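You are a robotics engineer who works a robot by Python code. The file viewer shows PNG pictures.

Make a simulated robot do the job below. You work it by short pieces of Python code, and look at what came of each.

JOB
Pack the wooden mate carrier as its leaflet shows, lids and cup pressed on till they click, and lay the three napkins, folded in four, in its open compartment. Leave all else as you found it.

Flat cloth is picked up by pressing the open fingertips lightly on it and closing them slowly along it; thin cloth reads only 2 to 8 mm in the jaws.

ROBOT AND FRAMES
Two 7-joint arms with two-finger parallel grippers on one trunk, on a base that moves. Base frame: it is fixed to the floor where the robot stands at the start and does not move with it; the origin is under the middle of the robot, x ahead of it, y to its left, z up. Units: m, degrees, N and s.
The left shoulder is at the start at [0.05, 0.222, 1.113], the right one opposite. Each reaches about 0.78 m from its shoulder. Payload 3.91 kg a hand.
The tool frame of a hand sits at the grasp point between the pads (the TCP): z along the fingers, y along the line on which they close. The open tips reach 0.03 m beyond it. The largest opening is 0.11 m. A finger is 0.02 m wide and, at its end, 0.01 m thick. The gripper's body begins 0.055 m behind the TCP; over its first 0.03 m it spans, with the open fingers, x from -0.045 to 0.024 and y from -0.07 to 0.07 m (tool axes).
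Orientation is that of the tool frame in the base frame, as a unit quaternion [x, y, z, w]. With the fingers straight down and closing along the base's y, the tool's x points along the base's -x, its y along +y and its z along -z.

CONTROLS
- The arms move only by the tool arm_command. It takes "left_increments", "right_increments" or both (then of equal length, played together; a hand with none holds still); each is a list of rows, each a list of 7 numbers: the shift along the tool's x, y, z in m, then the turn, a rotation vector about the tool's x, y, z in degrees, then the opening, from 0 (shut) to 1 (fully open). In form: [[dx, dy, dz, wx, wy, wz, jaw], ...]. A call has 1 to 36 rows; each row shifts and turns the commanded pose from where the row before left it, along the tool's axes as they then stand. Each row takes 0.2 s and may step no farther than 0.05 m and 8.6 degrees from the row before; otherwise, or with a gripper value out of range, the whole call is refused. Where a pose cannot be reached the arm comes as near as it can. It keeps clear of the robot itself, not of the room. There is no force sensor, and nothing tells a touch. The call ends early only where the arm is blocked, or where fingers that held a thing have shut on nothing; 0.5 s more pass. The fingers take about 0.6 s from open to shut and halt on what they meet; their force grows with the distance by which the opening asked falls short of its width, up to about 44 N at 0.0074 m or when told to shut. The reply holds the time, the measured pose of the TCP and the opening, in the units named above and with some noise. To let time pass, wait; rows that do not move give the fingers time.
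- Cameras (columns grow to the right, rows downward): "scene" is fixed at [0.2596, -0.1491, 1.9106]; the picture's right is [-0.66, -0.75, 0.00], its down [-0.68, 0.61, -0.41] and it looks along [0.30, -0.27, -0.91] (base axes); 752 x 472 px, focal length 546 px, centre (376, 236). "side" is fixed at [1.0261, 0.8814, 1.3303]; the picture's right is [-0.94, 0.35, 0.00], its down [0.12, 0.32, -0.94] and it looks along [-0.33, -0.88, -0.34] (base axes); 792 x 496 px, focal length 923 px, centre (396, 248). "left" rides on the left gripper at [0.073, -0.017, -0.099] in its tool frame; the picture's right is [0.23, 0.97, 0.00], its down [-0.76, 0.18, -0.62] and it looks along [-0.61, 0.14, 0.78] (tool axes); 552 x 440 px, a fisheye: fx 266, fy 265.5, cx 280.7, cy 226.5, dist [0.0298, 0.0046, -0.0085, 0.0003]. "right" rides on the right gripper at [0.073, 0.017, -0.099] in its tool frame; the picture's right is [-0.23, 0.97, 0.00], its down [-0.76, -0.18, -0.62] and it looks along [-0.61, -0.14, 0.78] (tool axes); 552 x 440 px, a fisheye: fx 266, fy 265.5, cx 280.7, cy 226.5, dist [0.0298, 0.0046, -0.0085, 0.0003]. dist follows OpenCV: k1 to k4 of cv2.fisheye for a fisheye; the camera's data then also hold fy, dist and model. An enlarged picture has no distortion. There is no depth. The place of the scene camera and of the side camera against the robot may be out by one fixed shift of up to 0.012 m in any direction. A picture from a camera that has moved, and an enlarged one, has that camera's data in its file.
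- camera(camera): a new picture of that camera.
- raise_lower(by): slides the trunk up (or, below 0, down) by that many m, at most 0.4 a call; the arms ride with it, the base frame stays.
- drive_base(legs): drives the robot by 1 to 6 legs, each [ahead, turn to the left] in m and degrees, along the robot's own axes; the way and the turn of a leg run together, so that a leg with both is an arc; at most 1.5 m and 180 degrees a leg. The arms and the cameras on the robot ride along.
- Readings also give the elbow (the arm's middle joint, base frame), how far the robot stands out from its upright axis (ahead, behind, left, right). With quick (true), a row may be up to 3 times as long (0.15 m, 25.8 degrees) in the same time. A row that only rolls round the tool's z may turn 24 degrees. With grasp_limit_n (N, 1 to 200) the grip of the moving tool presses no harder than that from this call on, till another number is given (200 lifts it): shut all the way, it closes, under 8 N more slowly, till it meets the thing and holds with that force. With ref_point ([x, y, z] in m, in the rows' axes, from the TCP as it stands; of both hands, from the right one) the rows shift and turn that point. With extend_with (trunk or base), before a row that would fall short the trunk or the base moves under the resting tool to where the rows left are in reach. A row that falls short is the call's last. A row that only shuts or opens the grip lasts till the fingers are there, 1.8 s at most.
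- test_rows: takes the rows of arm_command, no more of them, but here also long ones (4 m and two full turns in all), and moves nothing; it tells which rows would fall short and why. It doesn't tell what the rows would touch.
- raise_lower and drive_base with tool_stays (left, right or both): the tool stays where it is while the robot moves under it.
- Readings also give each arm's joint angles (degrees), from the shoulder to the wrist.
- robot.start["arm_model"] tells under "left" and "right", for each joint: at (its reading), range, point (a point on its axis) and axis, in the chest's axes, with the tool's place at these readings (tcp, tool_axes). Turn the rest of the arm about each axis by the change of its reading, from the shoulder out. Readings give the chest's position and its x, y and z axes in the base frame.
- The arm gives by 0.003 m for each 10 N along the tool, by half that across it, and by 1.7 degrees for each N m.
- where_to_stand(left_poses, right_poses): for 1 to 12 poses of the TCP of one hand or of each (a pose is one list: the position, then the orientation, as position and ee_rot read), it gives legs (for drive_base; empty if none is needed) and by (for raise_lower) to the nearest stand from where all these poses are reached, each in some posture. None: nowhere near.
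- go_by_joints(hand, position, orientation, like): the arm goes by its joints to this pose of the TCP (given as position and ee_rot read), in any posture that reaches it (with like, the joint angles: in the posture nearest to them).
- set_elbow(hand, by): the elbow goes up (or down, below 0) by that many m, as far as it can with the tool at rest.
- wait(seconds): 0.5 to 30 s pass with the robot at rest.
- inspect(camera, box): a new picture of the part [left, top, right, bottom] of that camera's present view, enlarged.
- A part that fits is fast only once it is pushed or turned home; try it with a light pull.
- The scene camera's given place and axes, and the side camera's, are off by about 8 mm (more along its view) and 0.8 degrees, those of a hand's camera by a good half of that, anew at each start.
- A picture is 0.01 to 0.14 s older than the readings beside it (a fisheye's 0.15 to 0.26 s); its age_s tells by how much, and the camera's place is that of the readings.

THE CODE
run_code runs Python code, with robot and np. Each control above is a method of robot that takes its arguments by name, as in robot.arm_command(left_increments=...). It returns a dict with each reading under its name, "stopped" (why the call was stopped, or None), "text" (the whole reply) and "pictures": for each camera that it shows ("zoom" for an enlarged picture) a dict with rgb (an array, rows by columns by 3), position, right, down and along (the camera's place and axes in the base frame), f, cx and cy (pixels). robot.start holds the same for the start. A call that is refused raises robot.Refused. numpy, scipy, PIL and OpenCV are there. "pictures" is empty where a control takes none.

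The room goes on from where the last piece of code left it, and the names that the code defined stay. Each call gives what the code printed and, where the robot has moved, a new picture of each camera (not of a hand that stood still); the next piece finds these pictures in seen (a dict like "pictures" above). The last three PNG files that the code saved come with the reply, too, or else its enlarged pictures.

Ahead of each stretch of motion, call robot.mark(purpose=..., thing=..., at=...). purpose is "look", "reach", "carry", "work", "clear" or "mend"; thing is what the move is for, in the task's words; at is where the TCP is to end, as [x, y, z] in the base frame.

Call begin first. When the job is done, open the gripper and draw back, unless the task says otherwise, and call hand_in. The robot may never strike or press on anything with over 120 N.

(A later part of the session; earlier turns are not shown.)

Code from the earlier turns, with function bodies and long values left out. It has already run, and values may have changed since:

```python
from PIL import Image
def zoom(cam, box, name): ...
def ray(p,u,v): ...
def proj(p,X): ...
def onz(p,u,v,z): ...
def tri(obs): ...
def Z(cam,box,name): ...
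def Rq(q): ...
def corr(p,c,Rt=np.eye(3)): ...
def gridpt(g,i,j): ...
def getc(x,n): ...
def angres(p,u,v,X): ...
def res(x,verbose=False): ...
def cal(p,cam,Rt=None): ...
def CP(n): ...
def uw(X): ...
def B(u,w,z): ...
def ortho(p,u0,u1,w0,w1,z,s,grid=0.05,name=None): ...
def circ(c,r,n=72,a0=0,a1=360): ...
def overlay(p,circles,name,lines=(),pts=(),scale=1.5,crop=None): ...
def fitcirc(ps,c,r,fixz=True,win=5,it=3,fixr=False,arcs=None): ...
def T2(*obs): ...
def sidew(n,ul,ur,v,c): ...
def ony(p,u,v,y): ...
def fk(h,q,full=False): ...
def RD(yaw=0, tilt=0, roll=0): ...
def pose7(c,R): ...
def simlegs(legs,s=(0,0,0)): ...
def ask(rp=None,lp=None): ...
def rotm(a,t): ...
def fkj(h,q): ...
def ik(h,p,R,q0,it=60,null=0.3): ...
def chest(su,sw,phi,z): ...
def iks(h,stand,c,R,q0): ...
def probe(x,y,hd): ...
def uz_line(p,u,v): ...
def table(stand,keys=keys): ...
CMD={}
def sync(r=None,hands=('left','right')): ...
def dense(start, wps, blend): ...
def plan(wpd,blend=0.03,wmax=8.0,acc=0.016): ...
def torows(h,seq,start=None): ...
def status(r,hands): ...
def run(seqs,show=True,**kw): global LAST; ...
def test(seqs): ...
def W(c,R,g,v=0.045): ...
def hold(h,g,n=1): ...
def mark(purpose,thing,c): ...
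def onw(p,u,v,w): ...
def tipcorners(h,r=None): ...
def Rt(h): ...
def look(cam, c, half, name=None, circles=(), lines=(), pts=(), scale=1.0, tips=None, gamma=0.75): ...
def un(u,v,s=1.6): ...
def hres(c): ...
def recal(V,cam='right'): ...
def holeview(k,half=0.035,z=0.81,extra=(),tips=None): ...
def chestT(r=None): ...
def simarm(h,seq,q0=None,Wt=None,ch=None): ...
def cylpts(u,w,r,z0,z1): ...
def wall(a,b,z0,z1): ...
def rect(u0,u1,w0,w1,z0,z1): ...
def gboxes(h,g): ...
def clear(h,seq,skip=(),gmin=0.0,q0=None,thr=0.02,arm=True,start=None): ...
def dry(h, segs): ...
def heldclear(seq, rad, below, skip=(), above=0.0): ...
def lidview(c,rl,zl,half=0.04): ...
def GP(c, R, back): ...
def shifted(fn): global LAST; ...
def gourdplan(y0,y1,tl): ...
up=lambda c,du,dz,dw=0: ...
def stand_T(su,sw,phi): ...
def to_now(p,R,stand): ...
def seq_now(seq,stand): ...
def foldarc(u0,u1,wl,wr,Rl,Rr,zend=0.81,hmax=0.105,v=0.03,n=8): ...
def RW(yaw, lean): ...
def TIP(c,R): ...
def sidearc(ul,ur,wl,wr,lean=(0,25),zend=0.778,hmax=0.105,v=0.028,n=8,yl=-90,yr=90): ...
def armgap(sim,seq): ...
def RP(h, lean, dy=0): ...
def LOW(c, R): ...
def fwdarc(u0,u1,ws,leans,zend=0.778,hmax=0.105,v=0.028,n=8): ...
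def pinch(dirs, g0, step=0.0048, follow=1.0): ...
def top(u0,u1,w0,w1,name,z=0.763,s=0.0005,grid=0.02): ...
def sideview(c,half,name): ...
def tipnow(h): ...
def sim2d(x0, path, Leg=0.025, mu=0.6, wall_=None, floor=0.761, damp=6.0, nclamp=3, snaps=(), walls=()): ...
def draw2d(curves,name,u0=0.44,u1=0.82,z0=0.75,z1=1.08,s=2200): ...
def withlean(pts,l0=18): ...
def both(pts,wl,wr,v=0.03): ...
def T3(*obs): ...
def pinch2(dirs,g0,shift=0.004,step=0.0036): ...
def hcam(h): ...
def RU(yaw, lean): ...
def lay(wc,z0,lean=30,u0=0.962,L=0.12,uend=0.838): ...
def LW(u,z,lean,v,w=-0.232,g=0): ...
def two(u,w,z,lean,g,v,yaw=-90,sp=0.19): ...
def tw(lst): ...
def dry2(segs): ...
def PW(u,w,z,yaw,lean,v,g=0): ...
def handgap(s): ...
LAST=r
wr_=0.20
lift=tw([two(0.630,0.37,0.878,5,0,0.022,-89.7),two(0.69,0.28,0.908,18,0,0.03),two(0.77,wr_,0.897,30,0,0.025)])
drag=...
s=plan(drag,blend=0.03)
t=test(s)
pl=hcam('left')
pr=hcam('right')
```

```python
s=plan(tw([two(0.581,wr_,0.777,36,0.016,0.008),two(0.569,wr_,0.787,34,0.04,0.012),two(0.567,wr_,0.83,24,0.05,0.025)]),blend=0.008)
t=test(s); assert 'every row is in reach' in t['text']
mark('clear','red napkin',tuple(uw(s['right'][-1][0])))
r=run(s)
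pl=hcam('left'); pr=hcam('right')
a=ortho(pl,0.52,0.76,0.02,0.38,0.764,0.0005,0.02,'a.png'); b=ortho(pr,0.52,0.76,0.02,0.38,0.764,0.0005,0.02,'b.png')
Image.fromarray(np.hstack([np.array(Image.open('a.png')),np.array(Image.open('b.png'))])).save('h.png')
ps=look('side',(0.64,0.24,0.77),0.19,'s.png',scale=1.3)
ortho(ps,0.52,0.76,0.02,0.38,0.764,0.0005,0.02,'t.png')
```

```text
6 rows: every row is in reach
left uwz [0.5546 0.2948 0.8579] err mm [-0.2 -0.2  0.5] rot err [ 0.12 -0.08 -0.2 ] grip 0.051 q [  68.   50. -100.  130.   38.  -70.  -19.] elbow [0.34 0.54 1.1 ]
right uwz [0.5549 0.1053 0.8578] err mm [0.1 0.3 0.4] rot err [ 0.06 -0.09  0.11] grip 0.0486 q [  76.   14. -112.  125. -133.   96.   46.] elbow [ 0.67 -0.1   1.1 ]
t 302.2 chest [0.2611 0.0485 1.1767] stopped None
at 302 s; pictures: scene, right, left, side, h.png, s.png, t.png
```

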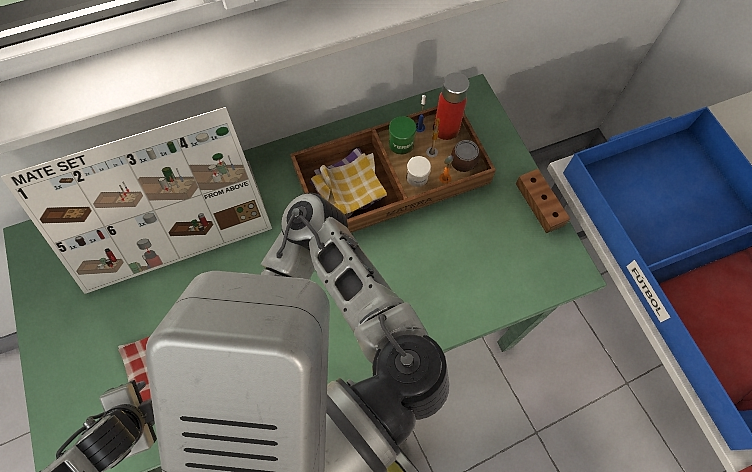

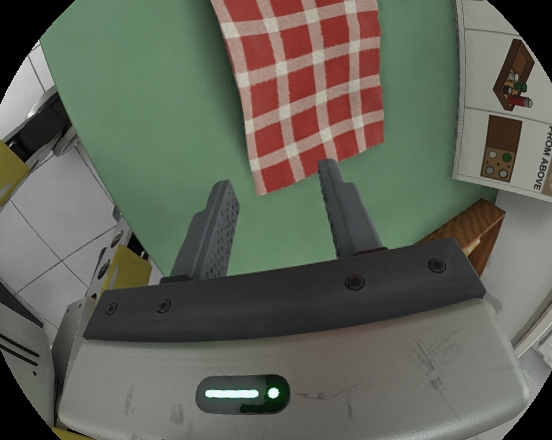

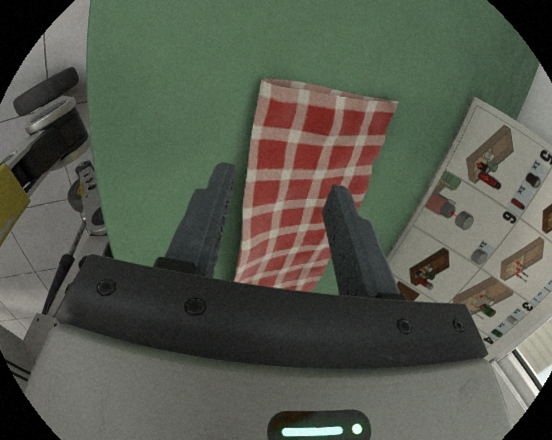

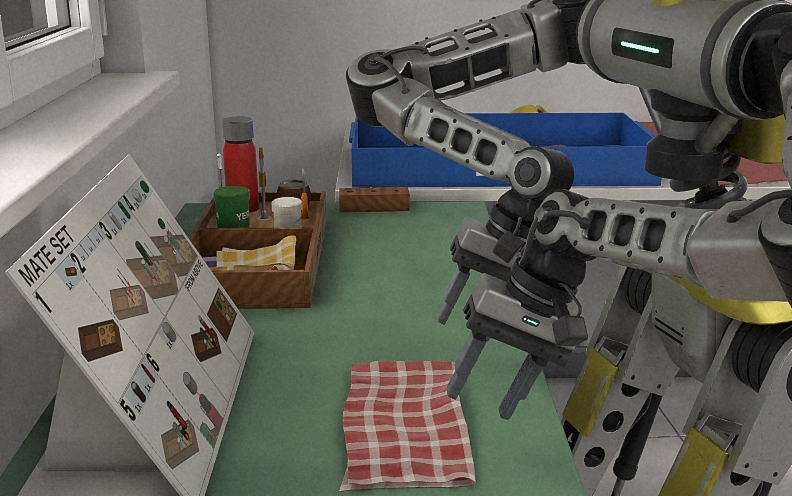

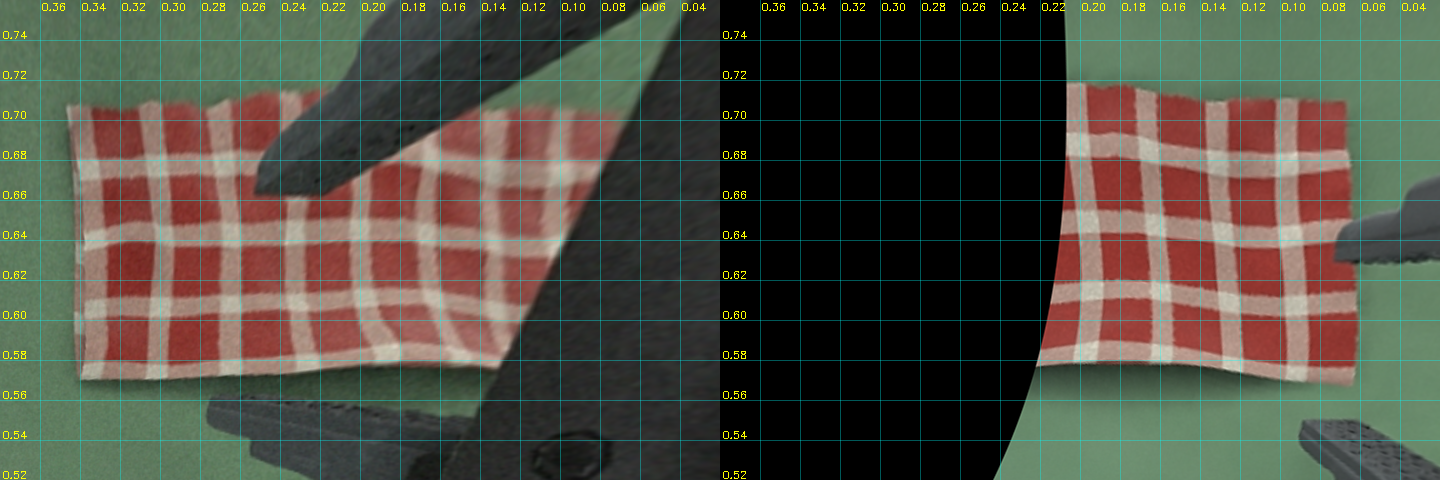

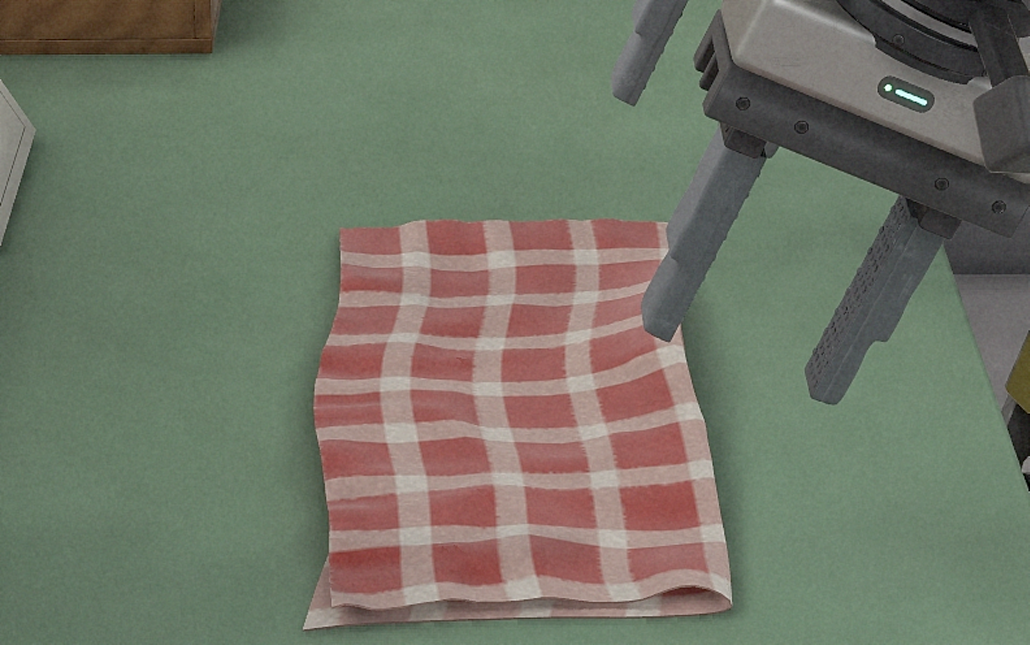

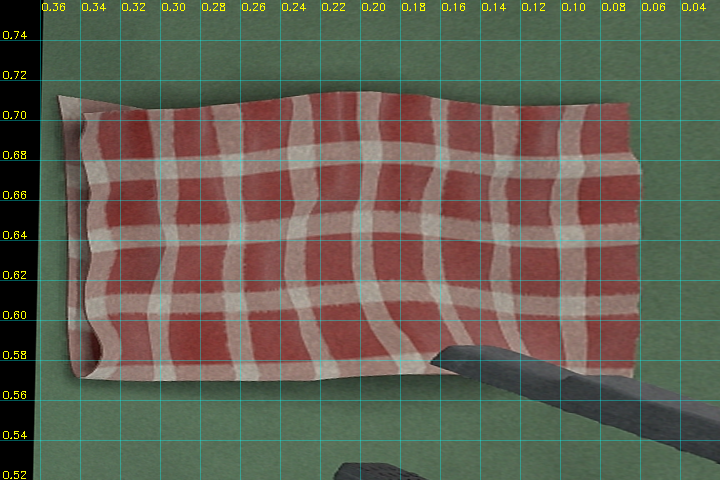

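```python
Rp=RD(181); cP=np.array([0.644,0.203,0.7577]); G=0.068
Rm=RU(228,-12)
wr=[W(TIP((0.61,0.16,0.835),Rm),Rm,0.06,0.04),W(TIP(cP+[0,0,0.04],Rp),Rp,G,0.035),W(TIP(cP+[0,0,0.013],Rp),Rp,G,0.02),W(TIP(cP,Rp),Rp,G,0.005)]
RLm=RU(-90,-14); RLe=RU(-90,-8)
wl=[W(TIP((0.535,0.38,0.865),RLm),RLm,0.07,0.04),W(TIP((0.50,0.44,0.885),RLe),RLe,0.09,0.04),W(TIP((0.498,0.443,0.886),RLe),RLe,0.09,0.04),W(TIP((0.497,0.444,0.886),RLe),RLe,0.09,0.04)]
o=dry2([('app',{'left':wl,'right':wr},0.02)]); g=handgap(o); print(g)
sv=CMD['right']; q=simarm('right',o['right'])[-1][0]; CMD['right']=[B(*TIP(cP,Rp)),Rp,0]
carryR=[PW(0.646,0.20,0.895,183,1,0.022),PW(0.70,0.03,0.965,218,14,0.035),PW(0.79,-0.18,0.975,255,24,0.035),PW(0.86,-0.228,0.975,268,28,0.025)]
svq=LAST['right_joint angles']; LAST['right_joint angles']=list(q)
o2=dry('right',[('carry',carryR,0.05,(),0),('sweep',[LW(0.95,0.965,38,0.03),LW(1.03,0.948,49,0.025),LW(1.035,0.897,50,0.02),LW(0.968,0.88,50,0.02),LW(0.912,0.858,44,0.018),LW(0.84,0.815,33,0.015)],0.025,(),0)]); LAST['right_joint angles']=svq; CMD['right']=sv
rest=o2[0]['right']+o2[1]['right']
t=test({'right':o['right']+rest,'left':o['left']+[o['left'][-1]]*len(rest)})
if 'every row is in reach' in t['text'] and g>0.025:
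    mark('reach','red napkin',TIP(cP,Rp))
    r=run(o)
    pr=hcam('right'); Image.fromarray(pr['rgb']).resize((1104,880)).save('h.png')
    ps=look('side',(0.64,0.22,0.78),0.17,'s.png',scale=1.3)
```

```text
app 18
  gap 0.191
  clear: {}
  arm: {} elbow z min 1.10 end [0.21 0.57 1.16] q [ 81.  78. -97. 127.  75. -72. -58.] margins [ 89.  69.  47.  13.  89.  43. 114.] maxerr 0.0000
  clear: {}
  arm: {} elbow z min 1.02 end [ 0.63 -0.08  1.02] q [  58.    8.  -86.   78. -121.   83.   89.] margins [95. 31. 36. 20. 32. 19. 81.] maxerr 0.0000
0.040051277402419705
carry 23
  clear: {}
  arm: {} elbow z min 1.03 end [ 0.53 -0.4   1.17] q [  76.   83.  -77.  106. -111.   70.  -43.] margins [92. 31. 62. 18. 44. 13. 79.] maxerr 0.0000
sweep 22
  clear: {}
  arm: {} elbow z min 1.11 end [ 0.53 -0.4   1.14] q [  53.   80.  -84.  104. -139.   44.  -23.] margins [ 94.  65.  63.  40.  17.  47. 124.] maxerr 0.0000
63 rows: every row is in reach
left uwz [0.4928 0.4442 0.9152] err mm [-0.   0.2 -0.5] rot err [-0.16 -0.01 -0.42] grip 0.0894 q [ 81.  78. -96. 127.  75. -72. -59.] elbow [0.21 0.57 1.16]
right uwz [0.644  0.2038 0.7914] err mm [0.  0.8 3.7] rot err [ 0.04 -0.23  0.2 ] grip 0.0657 q [  58.    8.  -85.   79. -121.   84.   89.] elbow [ 0.63 -0.08  1.02]
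t 306.3 chest [0.2607 0.0483 1.1762] stopped None
at 306 s; pictures: scene, right, left, side, h.png, s.png
```

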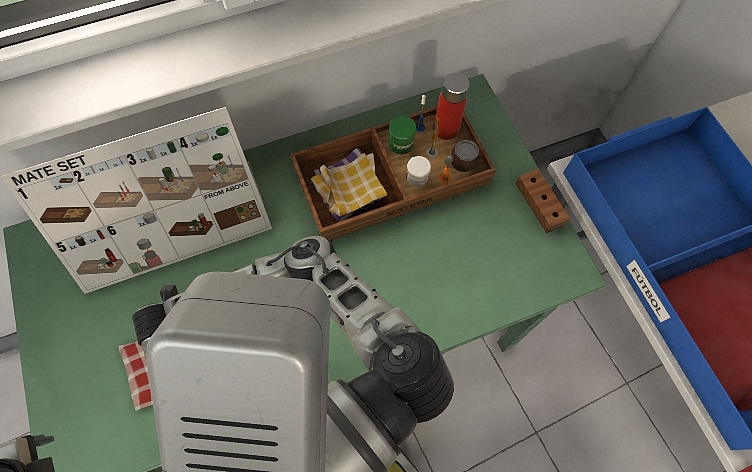

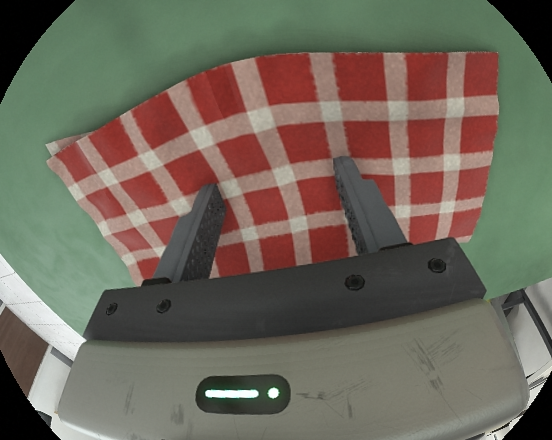

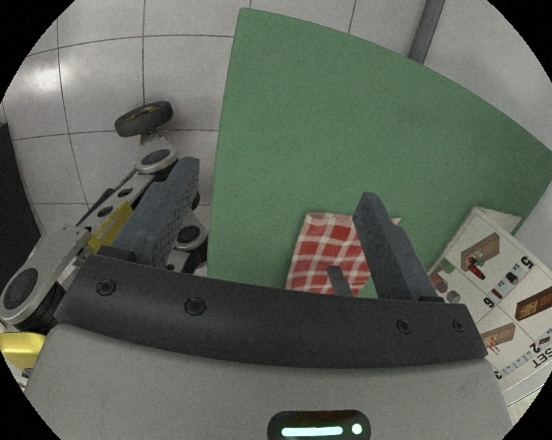

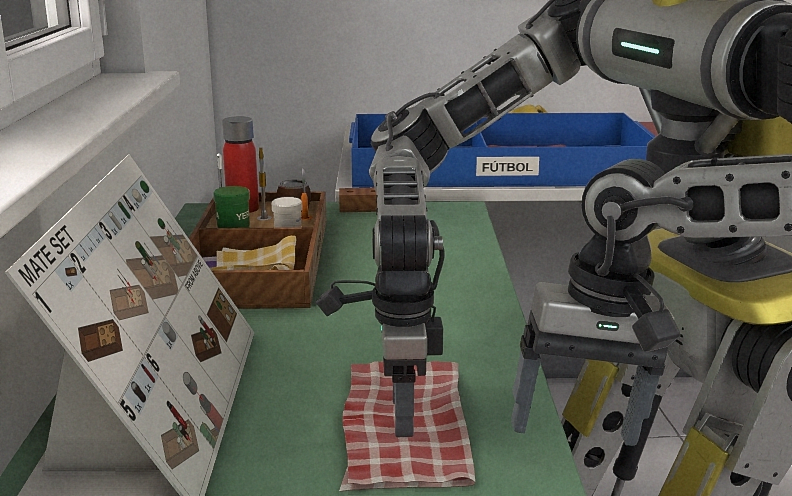

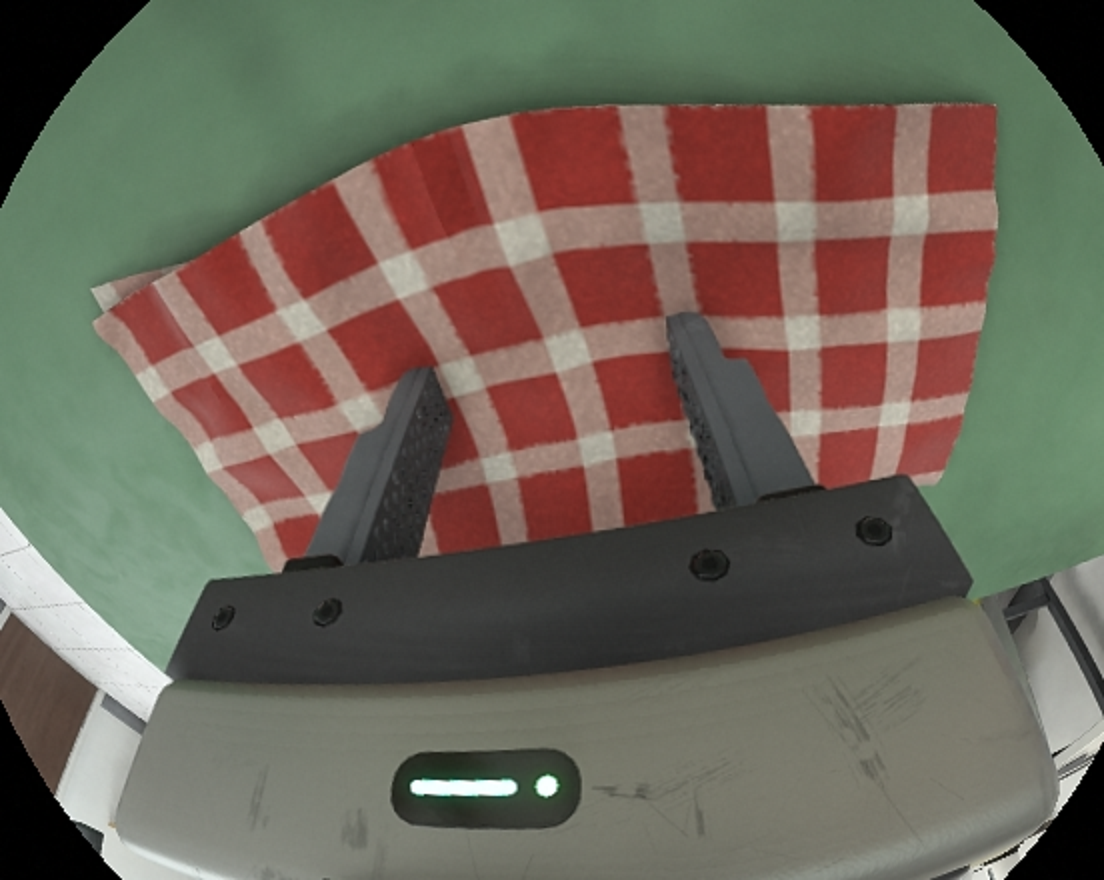

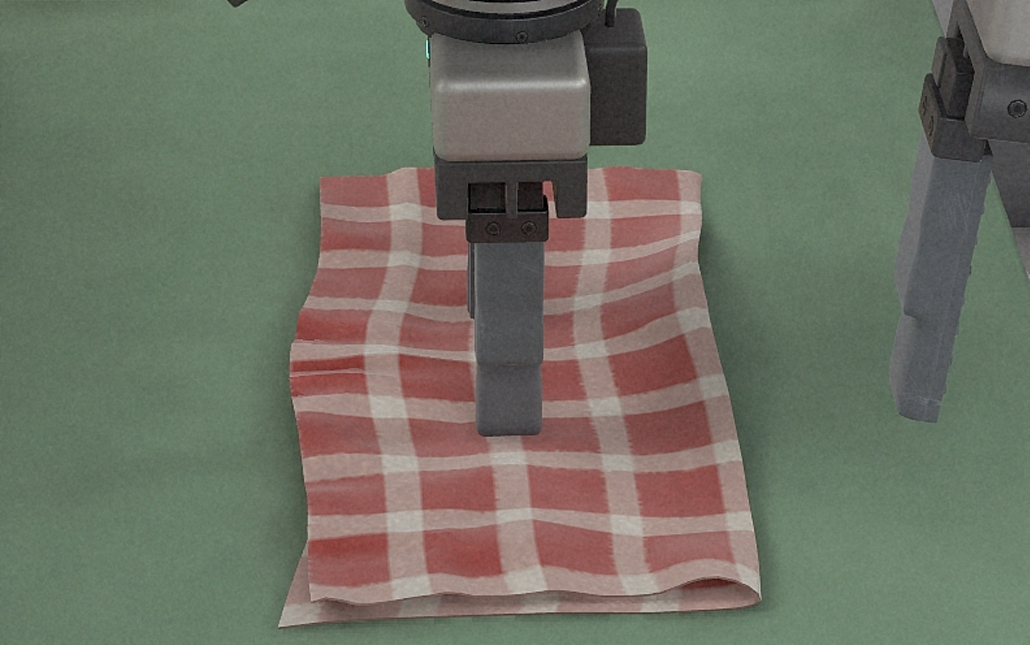

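```python
mark('work','red napkin',TIP(cP,Rp))
p,R,_=CMD['right']
s={'right':[(p-np.array([0,0,0.0003]),R,g/0.11) for g in (0.060,0.052,0.044,0.036,0.028,0.020,0.0125,0)]}
r=run(s)
ps=look('side',(0.64,0.22,0.78),0.17,'s.png',scale=1.3)
pl=hcam('left'); pr=hcam('right')
Image.fromarray(np.hstack([pl['rgb'],pr['rgb']])).resize((1656,660)).save('h.png')
```

```text
right uwz [0.6445 0.205  0.793 ] err mm [0.5 2.  5.6] rot err [ 0.15 -0.21  0.2 ] grip 0.0082 q [  58.    8.  -85.   79. -121.   84.   89.] elbow [ 0.63 -0.08  1.02]
t 310.1 chest [0.2606 0.0484 1.1762] stopped None
at 310 s; pictures: scene, right, side, s.png, h.png
```

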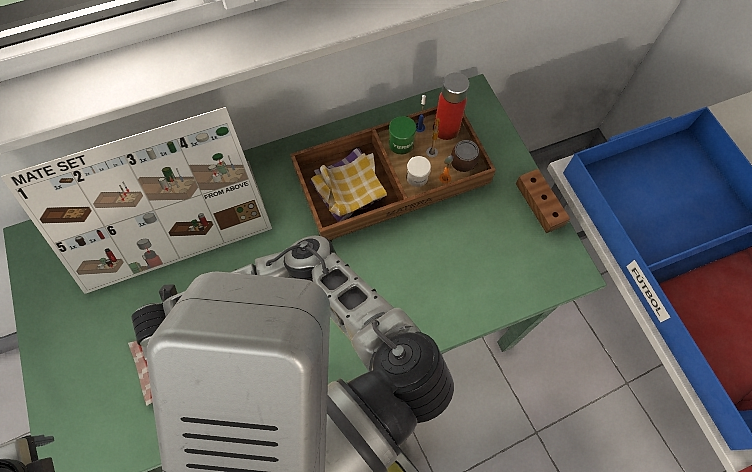

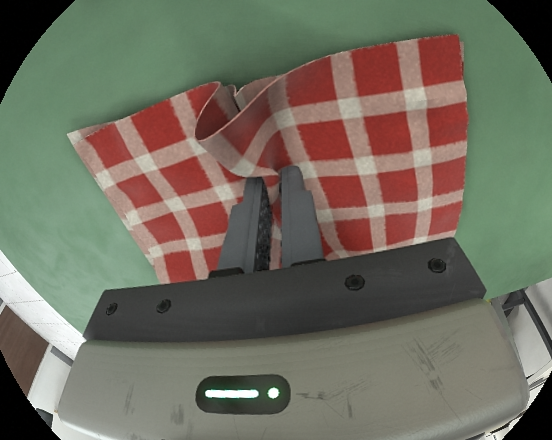

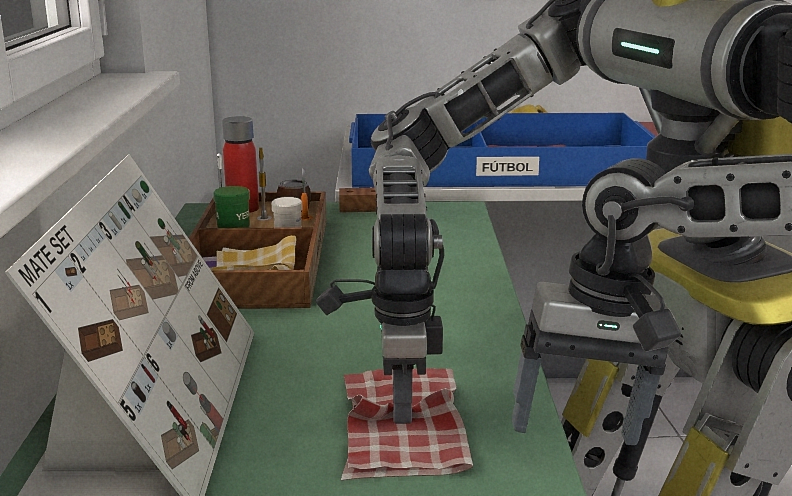

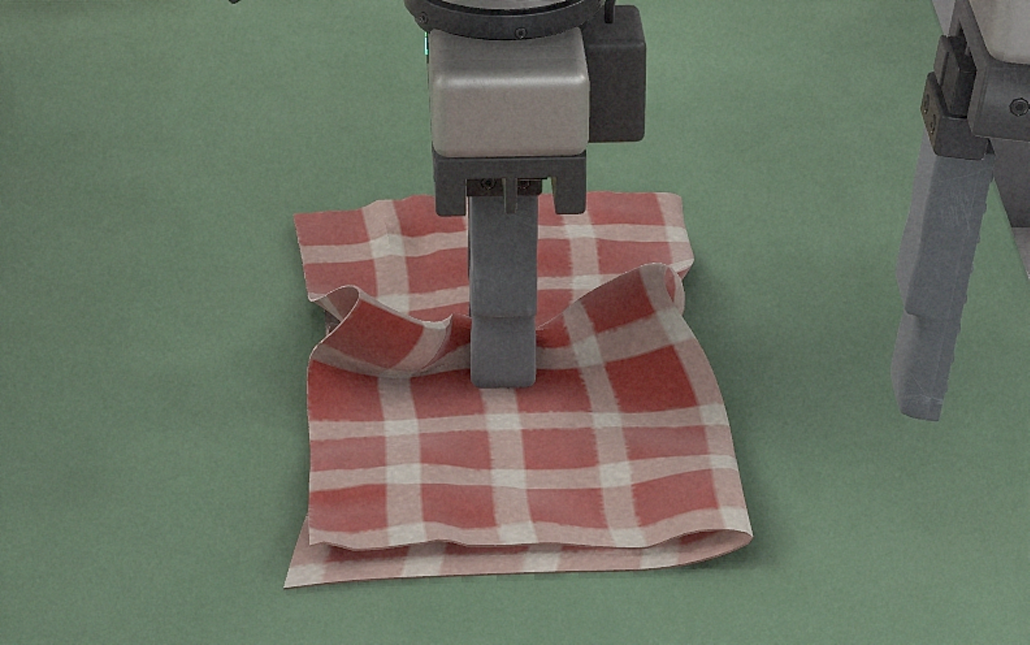

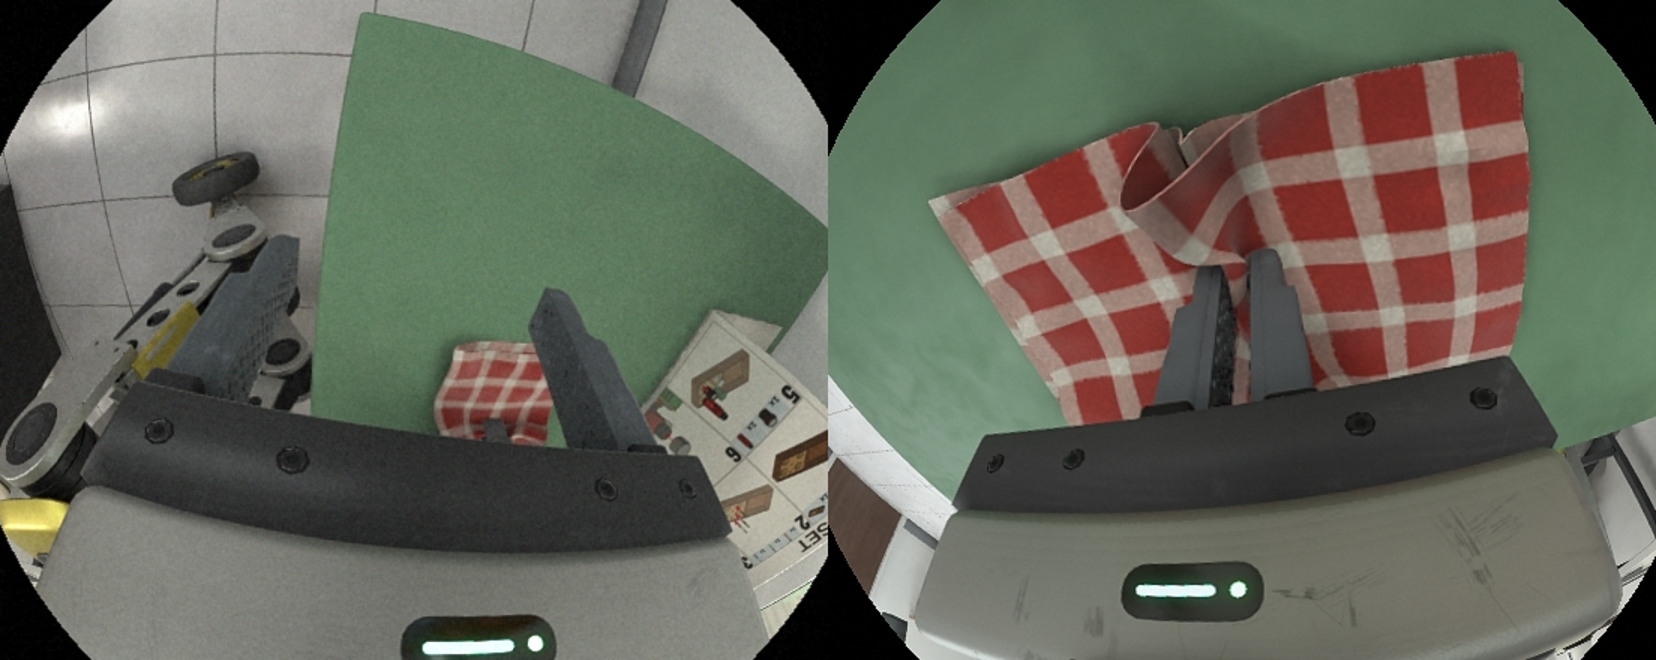

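```python
s=plan({'right':[W(TIP(cP+[0,0,0.008],Rp),Rp,0,0.004),W(TIP(cP+[0,0,0.06],Rp),Rp,0,0.015)]},blend=0.002)
mark('carry','red napkin',TIP((0.84,-0.232,0.815),RU(270,-33)))
r=run(s)
ps=look('side',(0.64,0.22,0.80),0.17,'s.png',scale=1.3)
pl=hcam('left'); pr=hcam('right')
Image.fromarray(np.hstack([pl['rgb'],pr['rgb']])).resize((1656,660)).save('h.png')
```

```text
right uwz [0.6443 0.2025 0.8489] err mm [ 0.3 -0.5  1.2] rot err [-0.34 -0.06  0.08] grip 0.0077 q [  63.   10.  -82.   86. -117.   91.   92.] elbow [ 0.64 -0.09  1.04]
t 311.9 chest [0.2611 0.0485 1.1761] stopped None
at 312 s; pictures: scene, right, side, s.png, h.png
```

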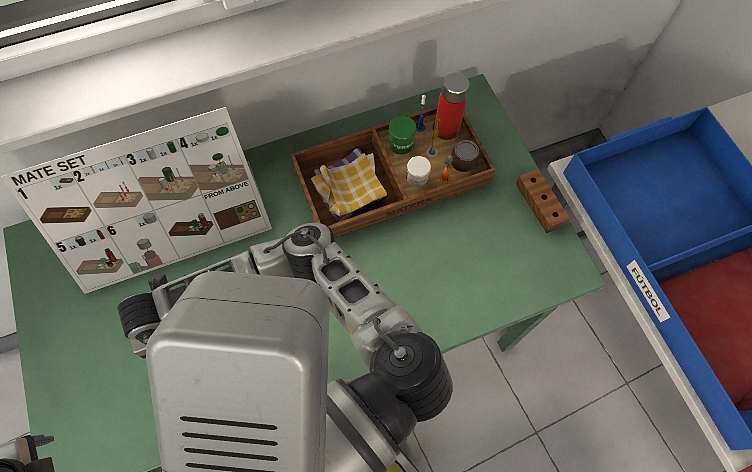

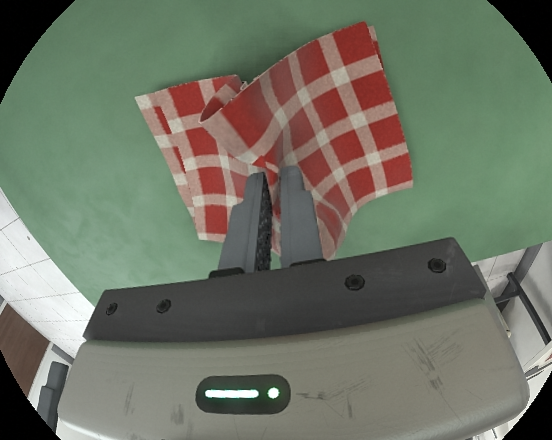

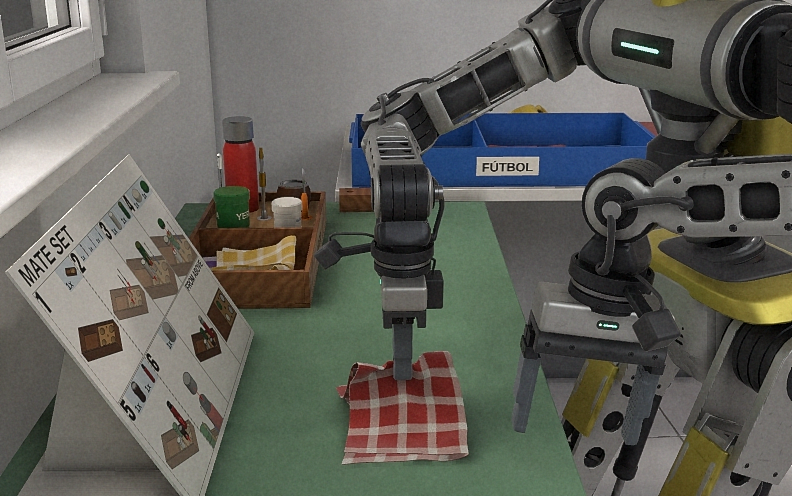

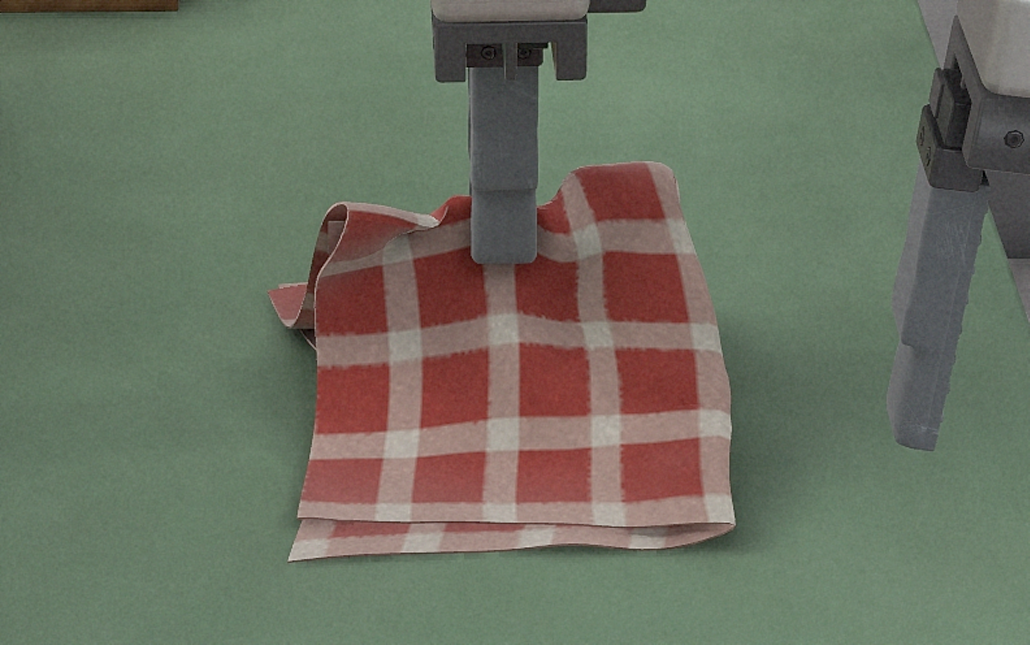

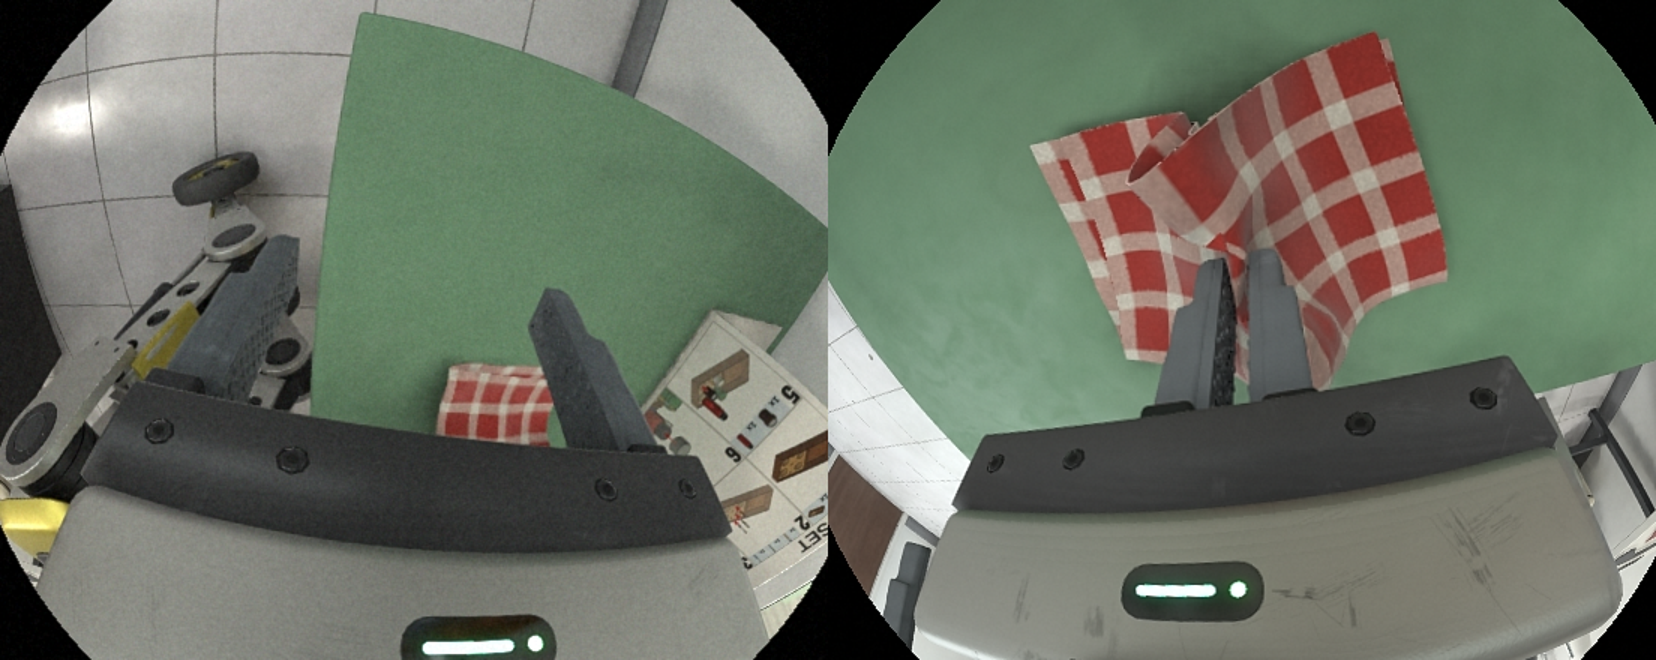

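```python
carryR=[PW(0.646,0.20,0.90,183,1,0.02),PW(0.70,0.03,0.965,218,14,0.032),PW(0.79,-0.18,0.978,255,24,0.032),PW(0.86,-0.228,0.975,268,28,0.025)]
s=plan({'right':carryR},blend=0.045); clear('right',s['right']); t=test(s); assert 'every row is in reach' in t['text']
r=run(s)
ps=look('side',(0.86,-0.23,0.89),0.18,'s.png',scale=1.3)
pc=look('scene',(0.86,-0.23,0.88),0.18,'t.png',scale=1.3)
pr=hcam('right'); Image.fromarray(pr['rgb']).resize((1104,880)).save('h.png')
```

```text
clear: {}
  arm: {} elbow z min 1.05 end [ 0.53 -0.4   1.17] q [  76.   83.  -76.  106. -111.   70.  -43.] margins [92. 33. 66. 18. 48. 13. 79.] maxerr 0.0000
22 rows: every row is in reach
right uwz [ 0.8459 -0.2282  1.0017] err mm [-0.  -0.2  0.2] rot err [-0.04 -0.24 -0.02] grip 0.0027 q [  77.   84.  -77.  106. -111.   70.  -43.] elbow [ 0.53 -0.41  1.17]
t 317.3 chest [0.2611 0.0485 1.1767] stopped None
at 318 s; pictures: scene, right, side, s.png, t.png, h.png
```

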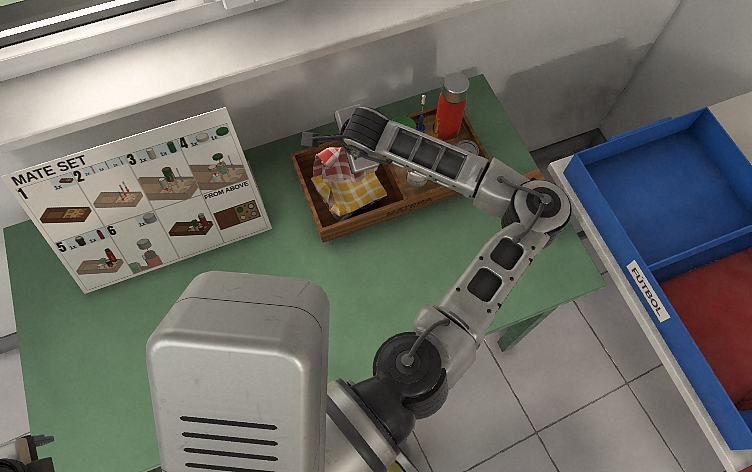

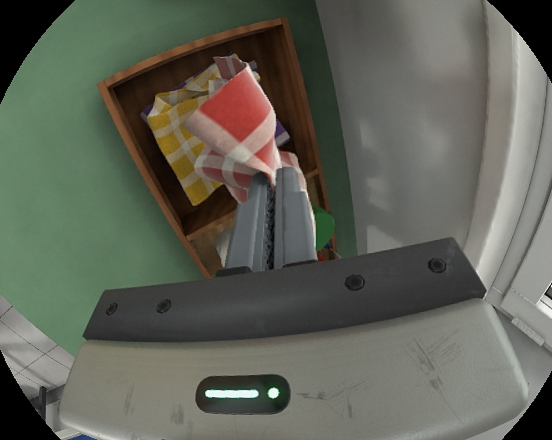

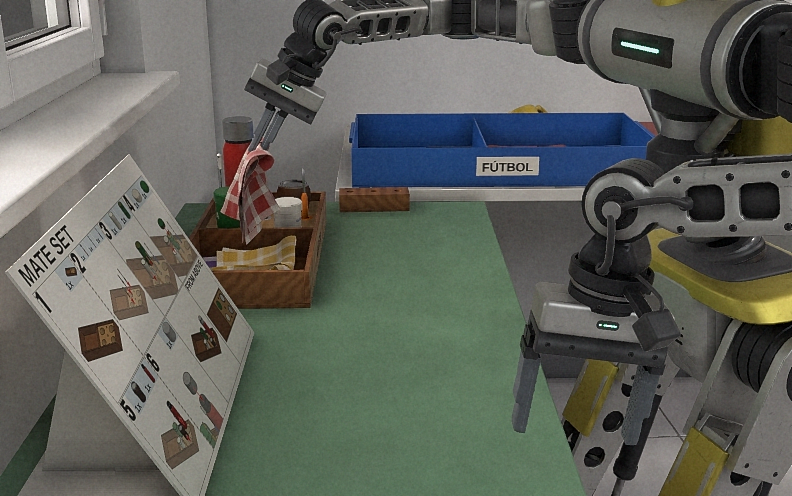

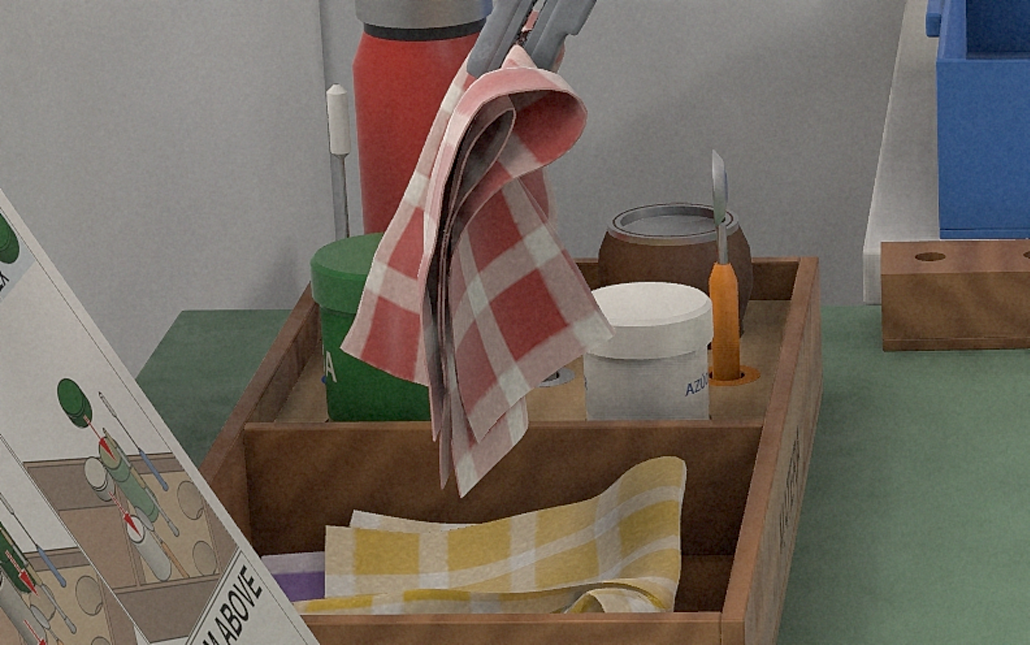

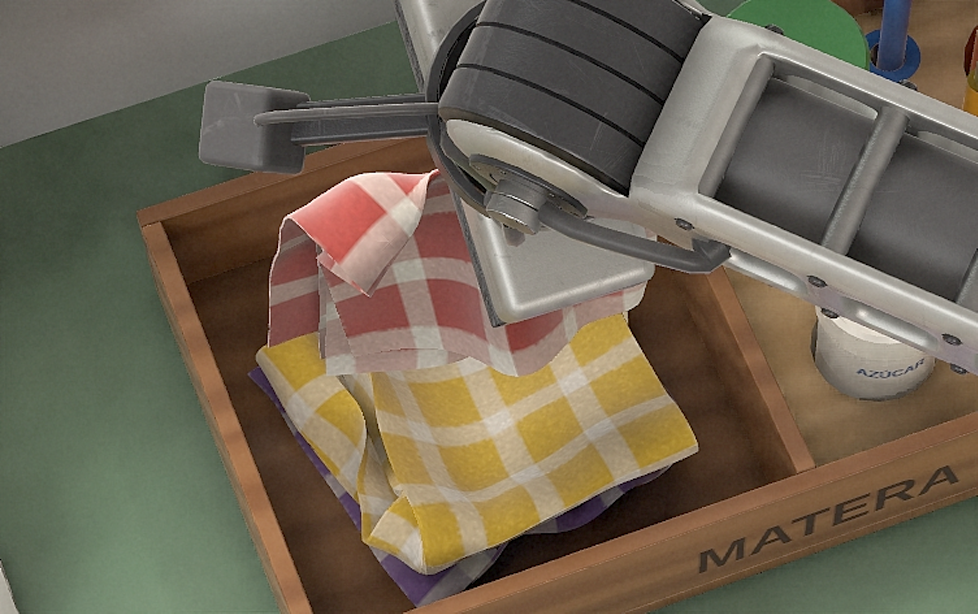

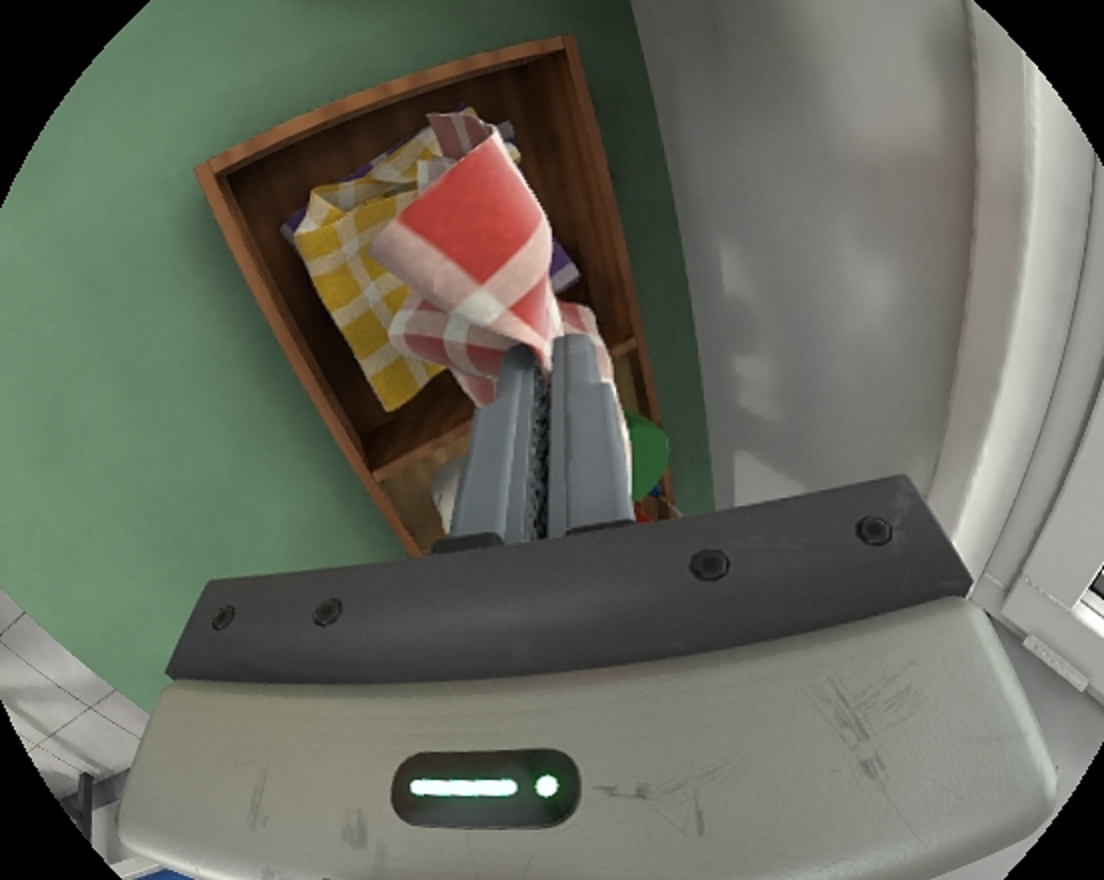

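```python
wy=-0.232
wp=[LW(0.95,0.968,38,0.03,wy),LW(1.025,0.95,49,0.025,wy),LW(1.03,0.90,50,0.02,wy),LW(0.968,0.882,50,0.02,wy),LW(0.912,0.858,45,0.018,wy),LW(0.872,0.834,40,0.015,wy)]
s=plan({'right':wp},blend=0.025); clear('right',s['right'],thr=0.03); t=test(s); assert 'every row is in reach' in t['text']
r=run(s)
pc=look('scene',(0.9,-0.23,0.81),0.16,'t.png',scale=1.3)
ps=look('side',(0.89,-0.23,0.83),0.15,'s.png',scale=1.3)
pr=hcam('right'); Image.fromarray(pr['rgb']).resize((1104,880)).save('h.png')
```

```text
clear: {}
  arm: {} elbow z min 1.12 end [ 0.53 -0.4   1.13] q [  53.   79.  -83.  102. -146.   41.  -18.] margins [ 94.  65.  64.  40.  17.  47. 124.] maxerr 0.0000
19 rows: every row is in reach
right uwz [ 0.8538 -0.2319  0.8573] err mm [1.1 0.1 0.3] rot err [0.25 0.03 0.01] grip 0.0027 q [  53.   79.  -82.  102. -146.   41.  -19.] elbow [ 0.53 -0.4   1.13]
t 322.4 chest [0.2612 0.0486 1.1757] stopped None
at 322 s; pictures: scene, right, side, t.png, s.png, h.png
```

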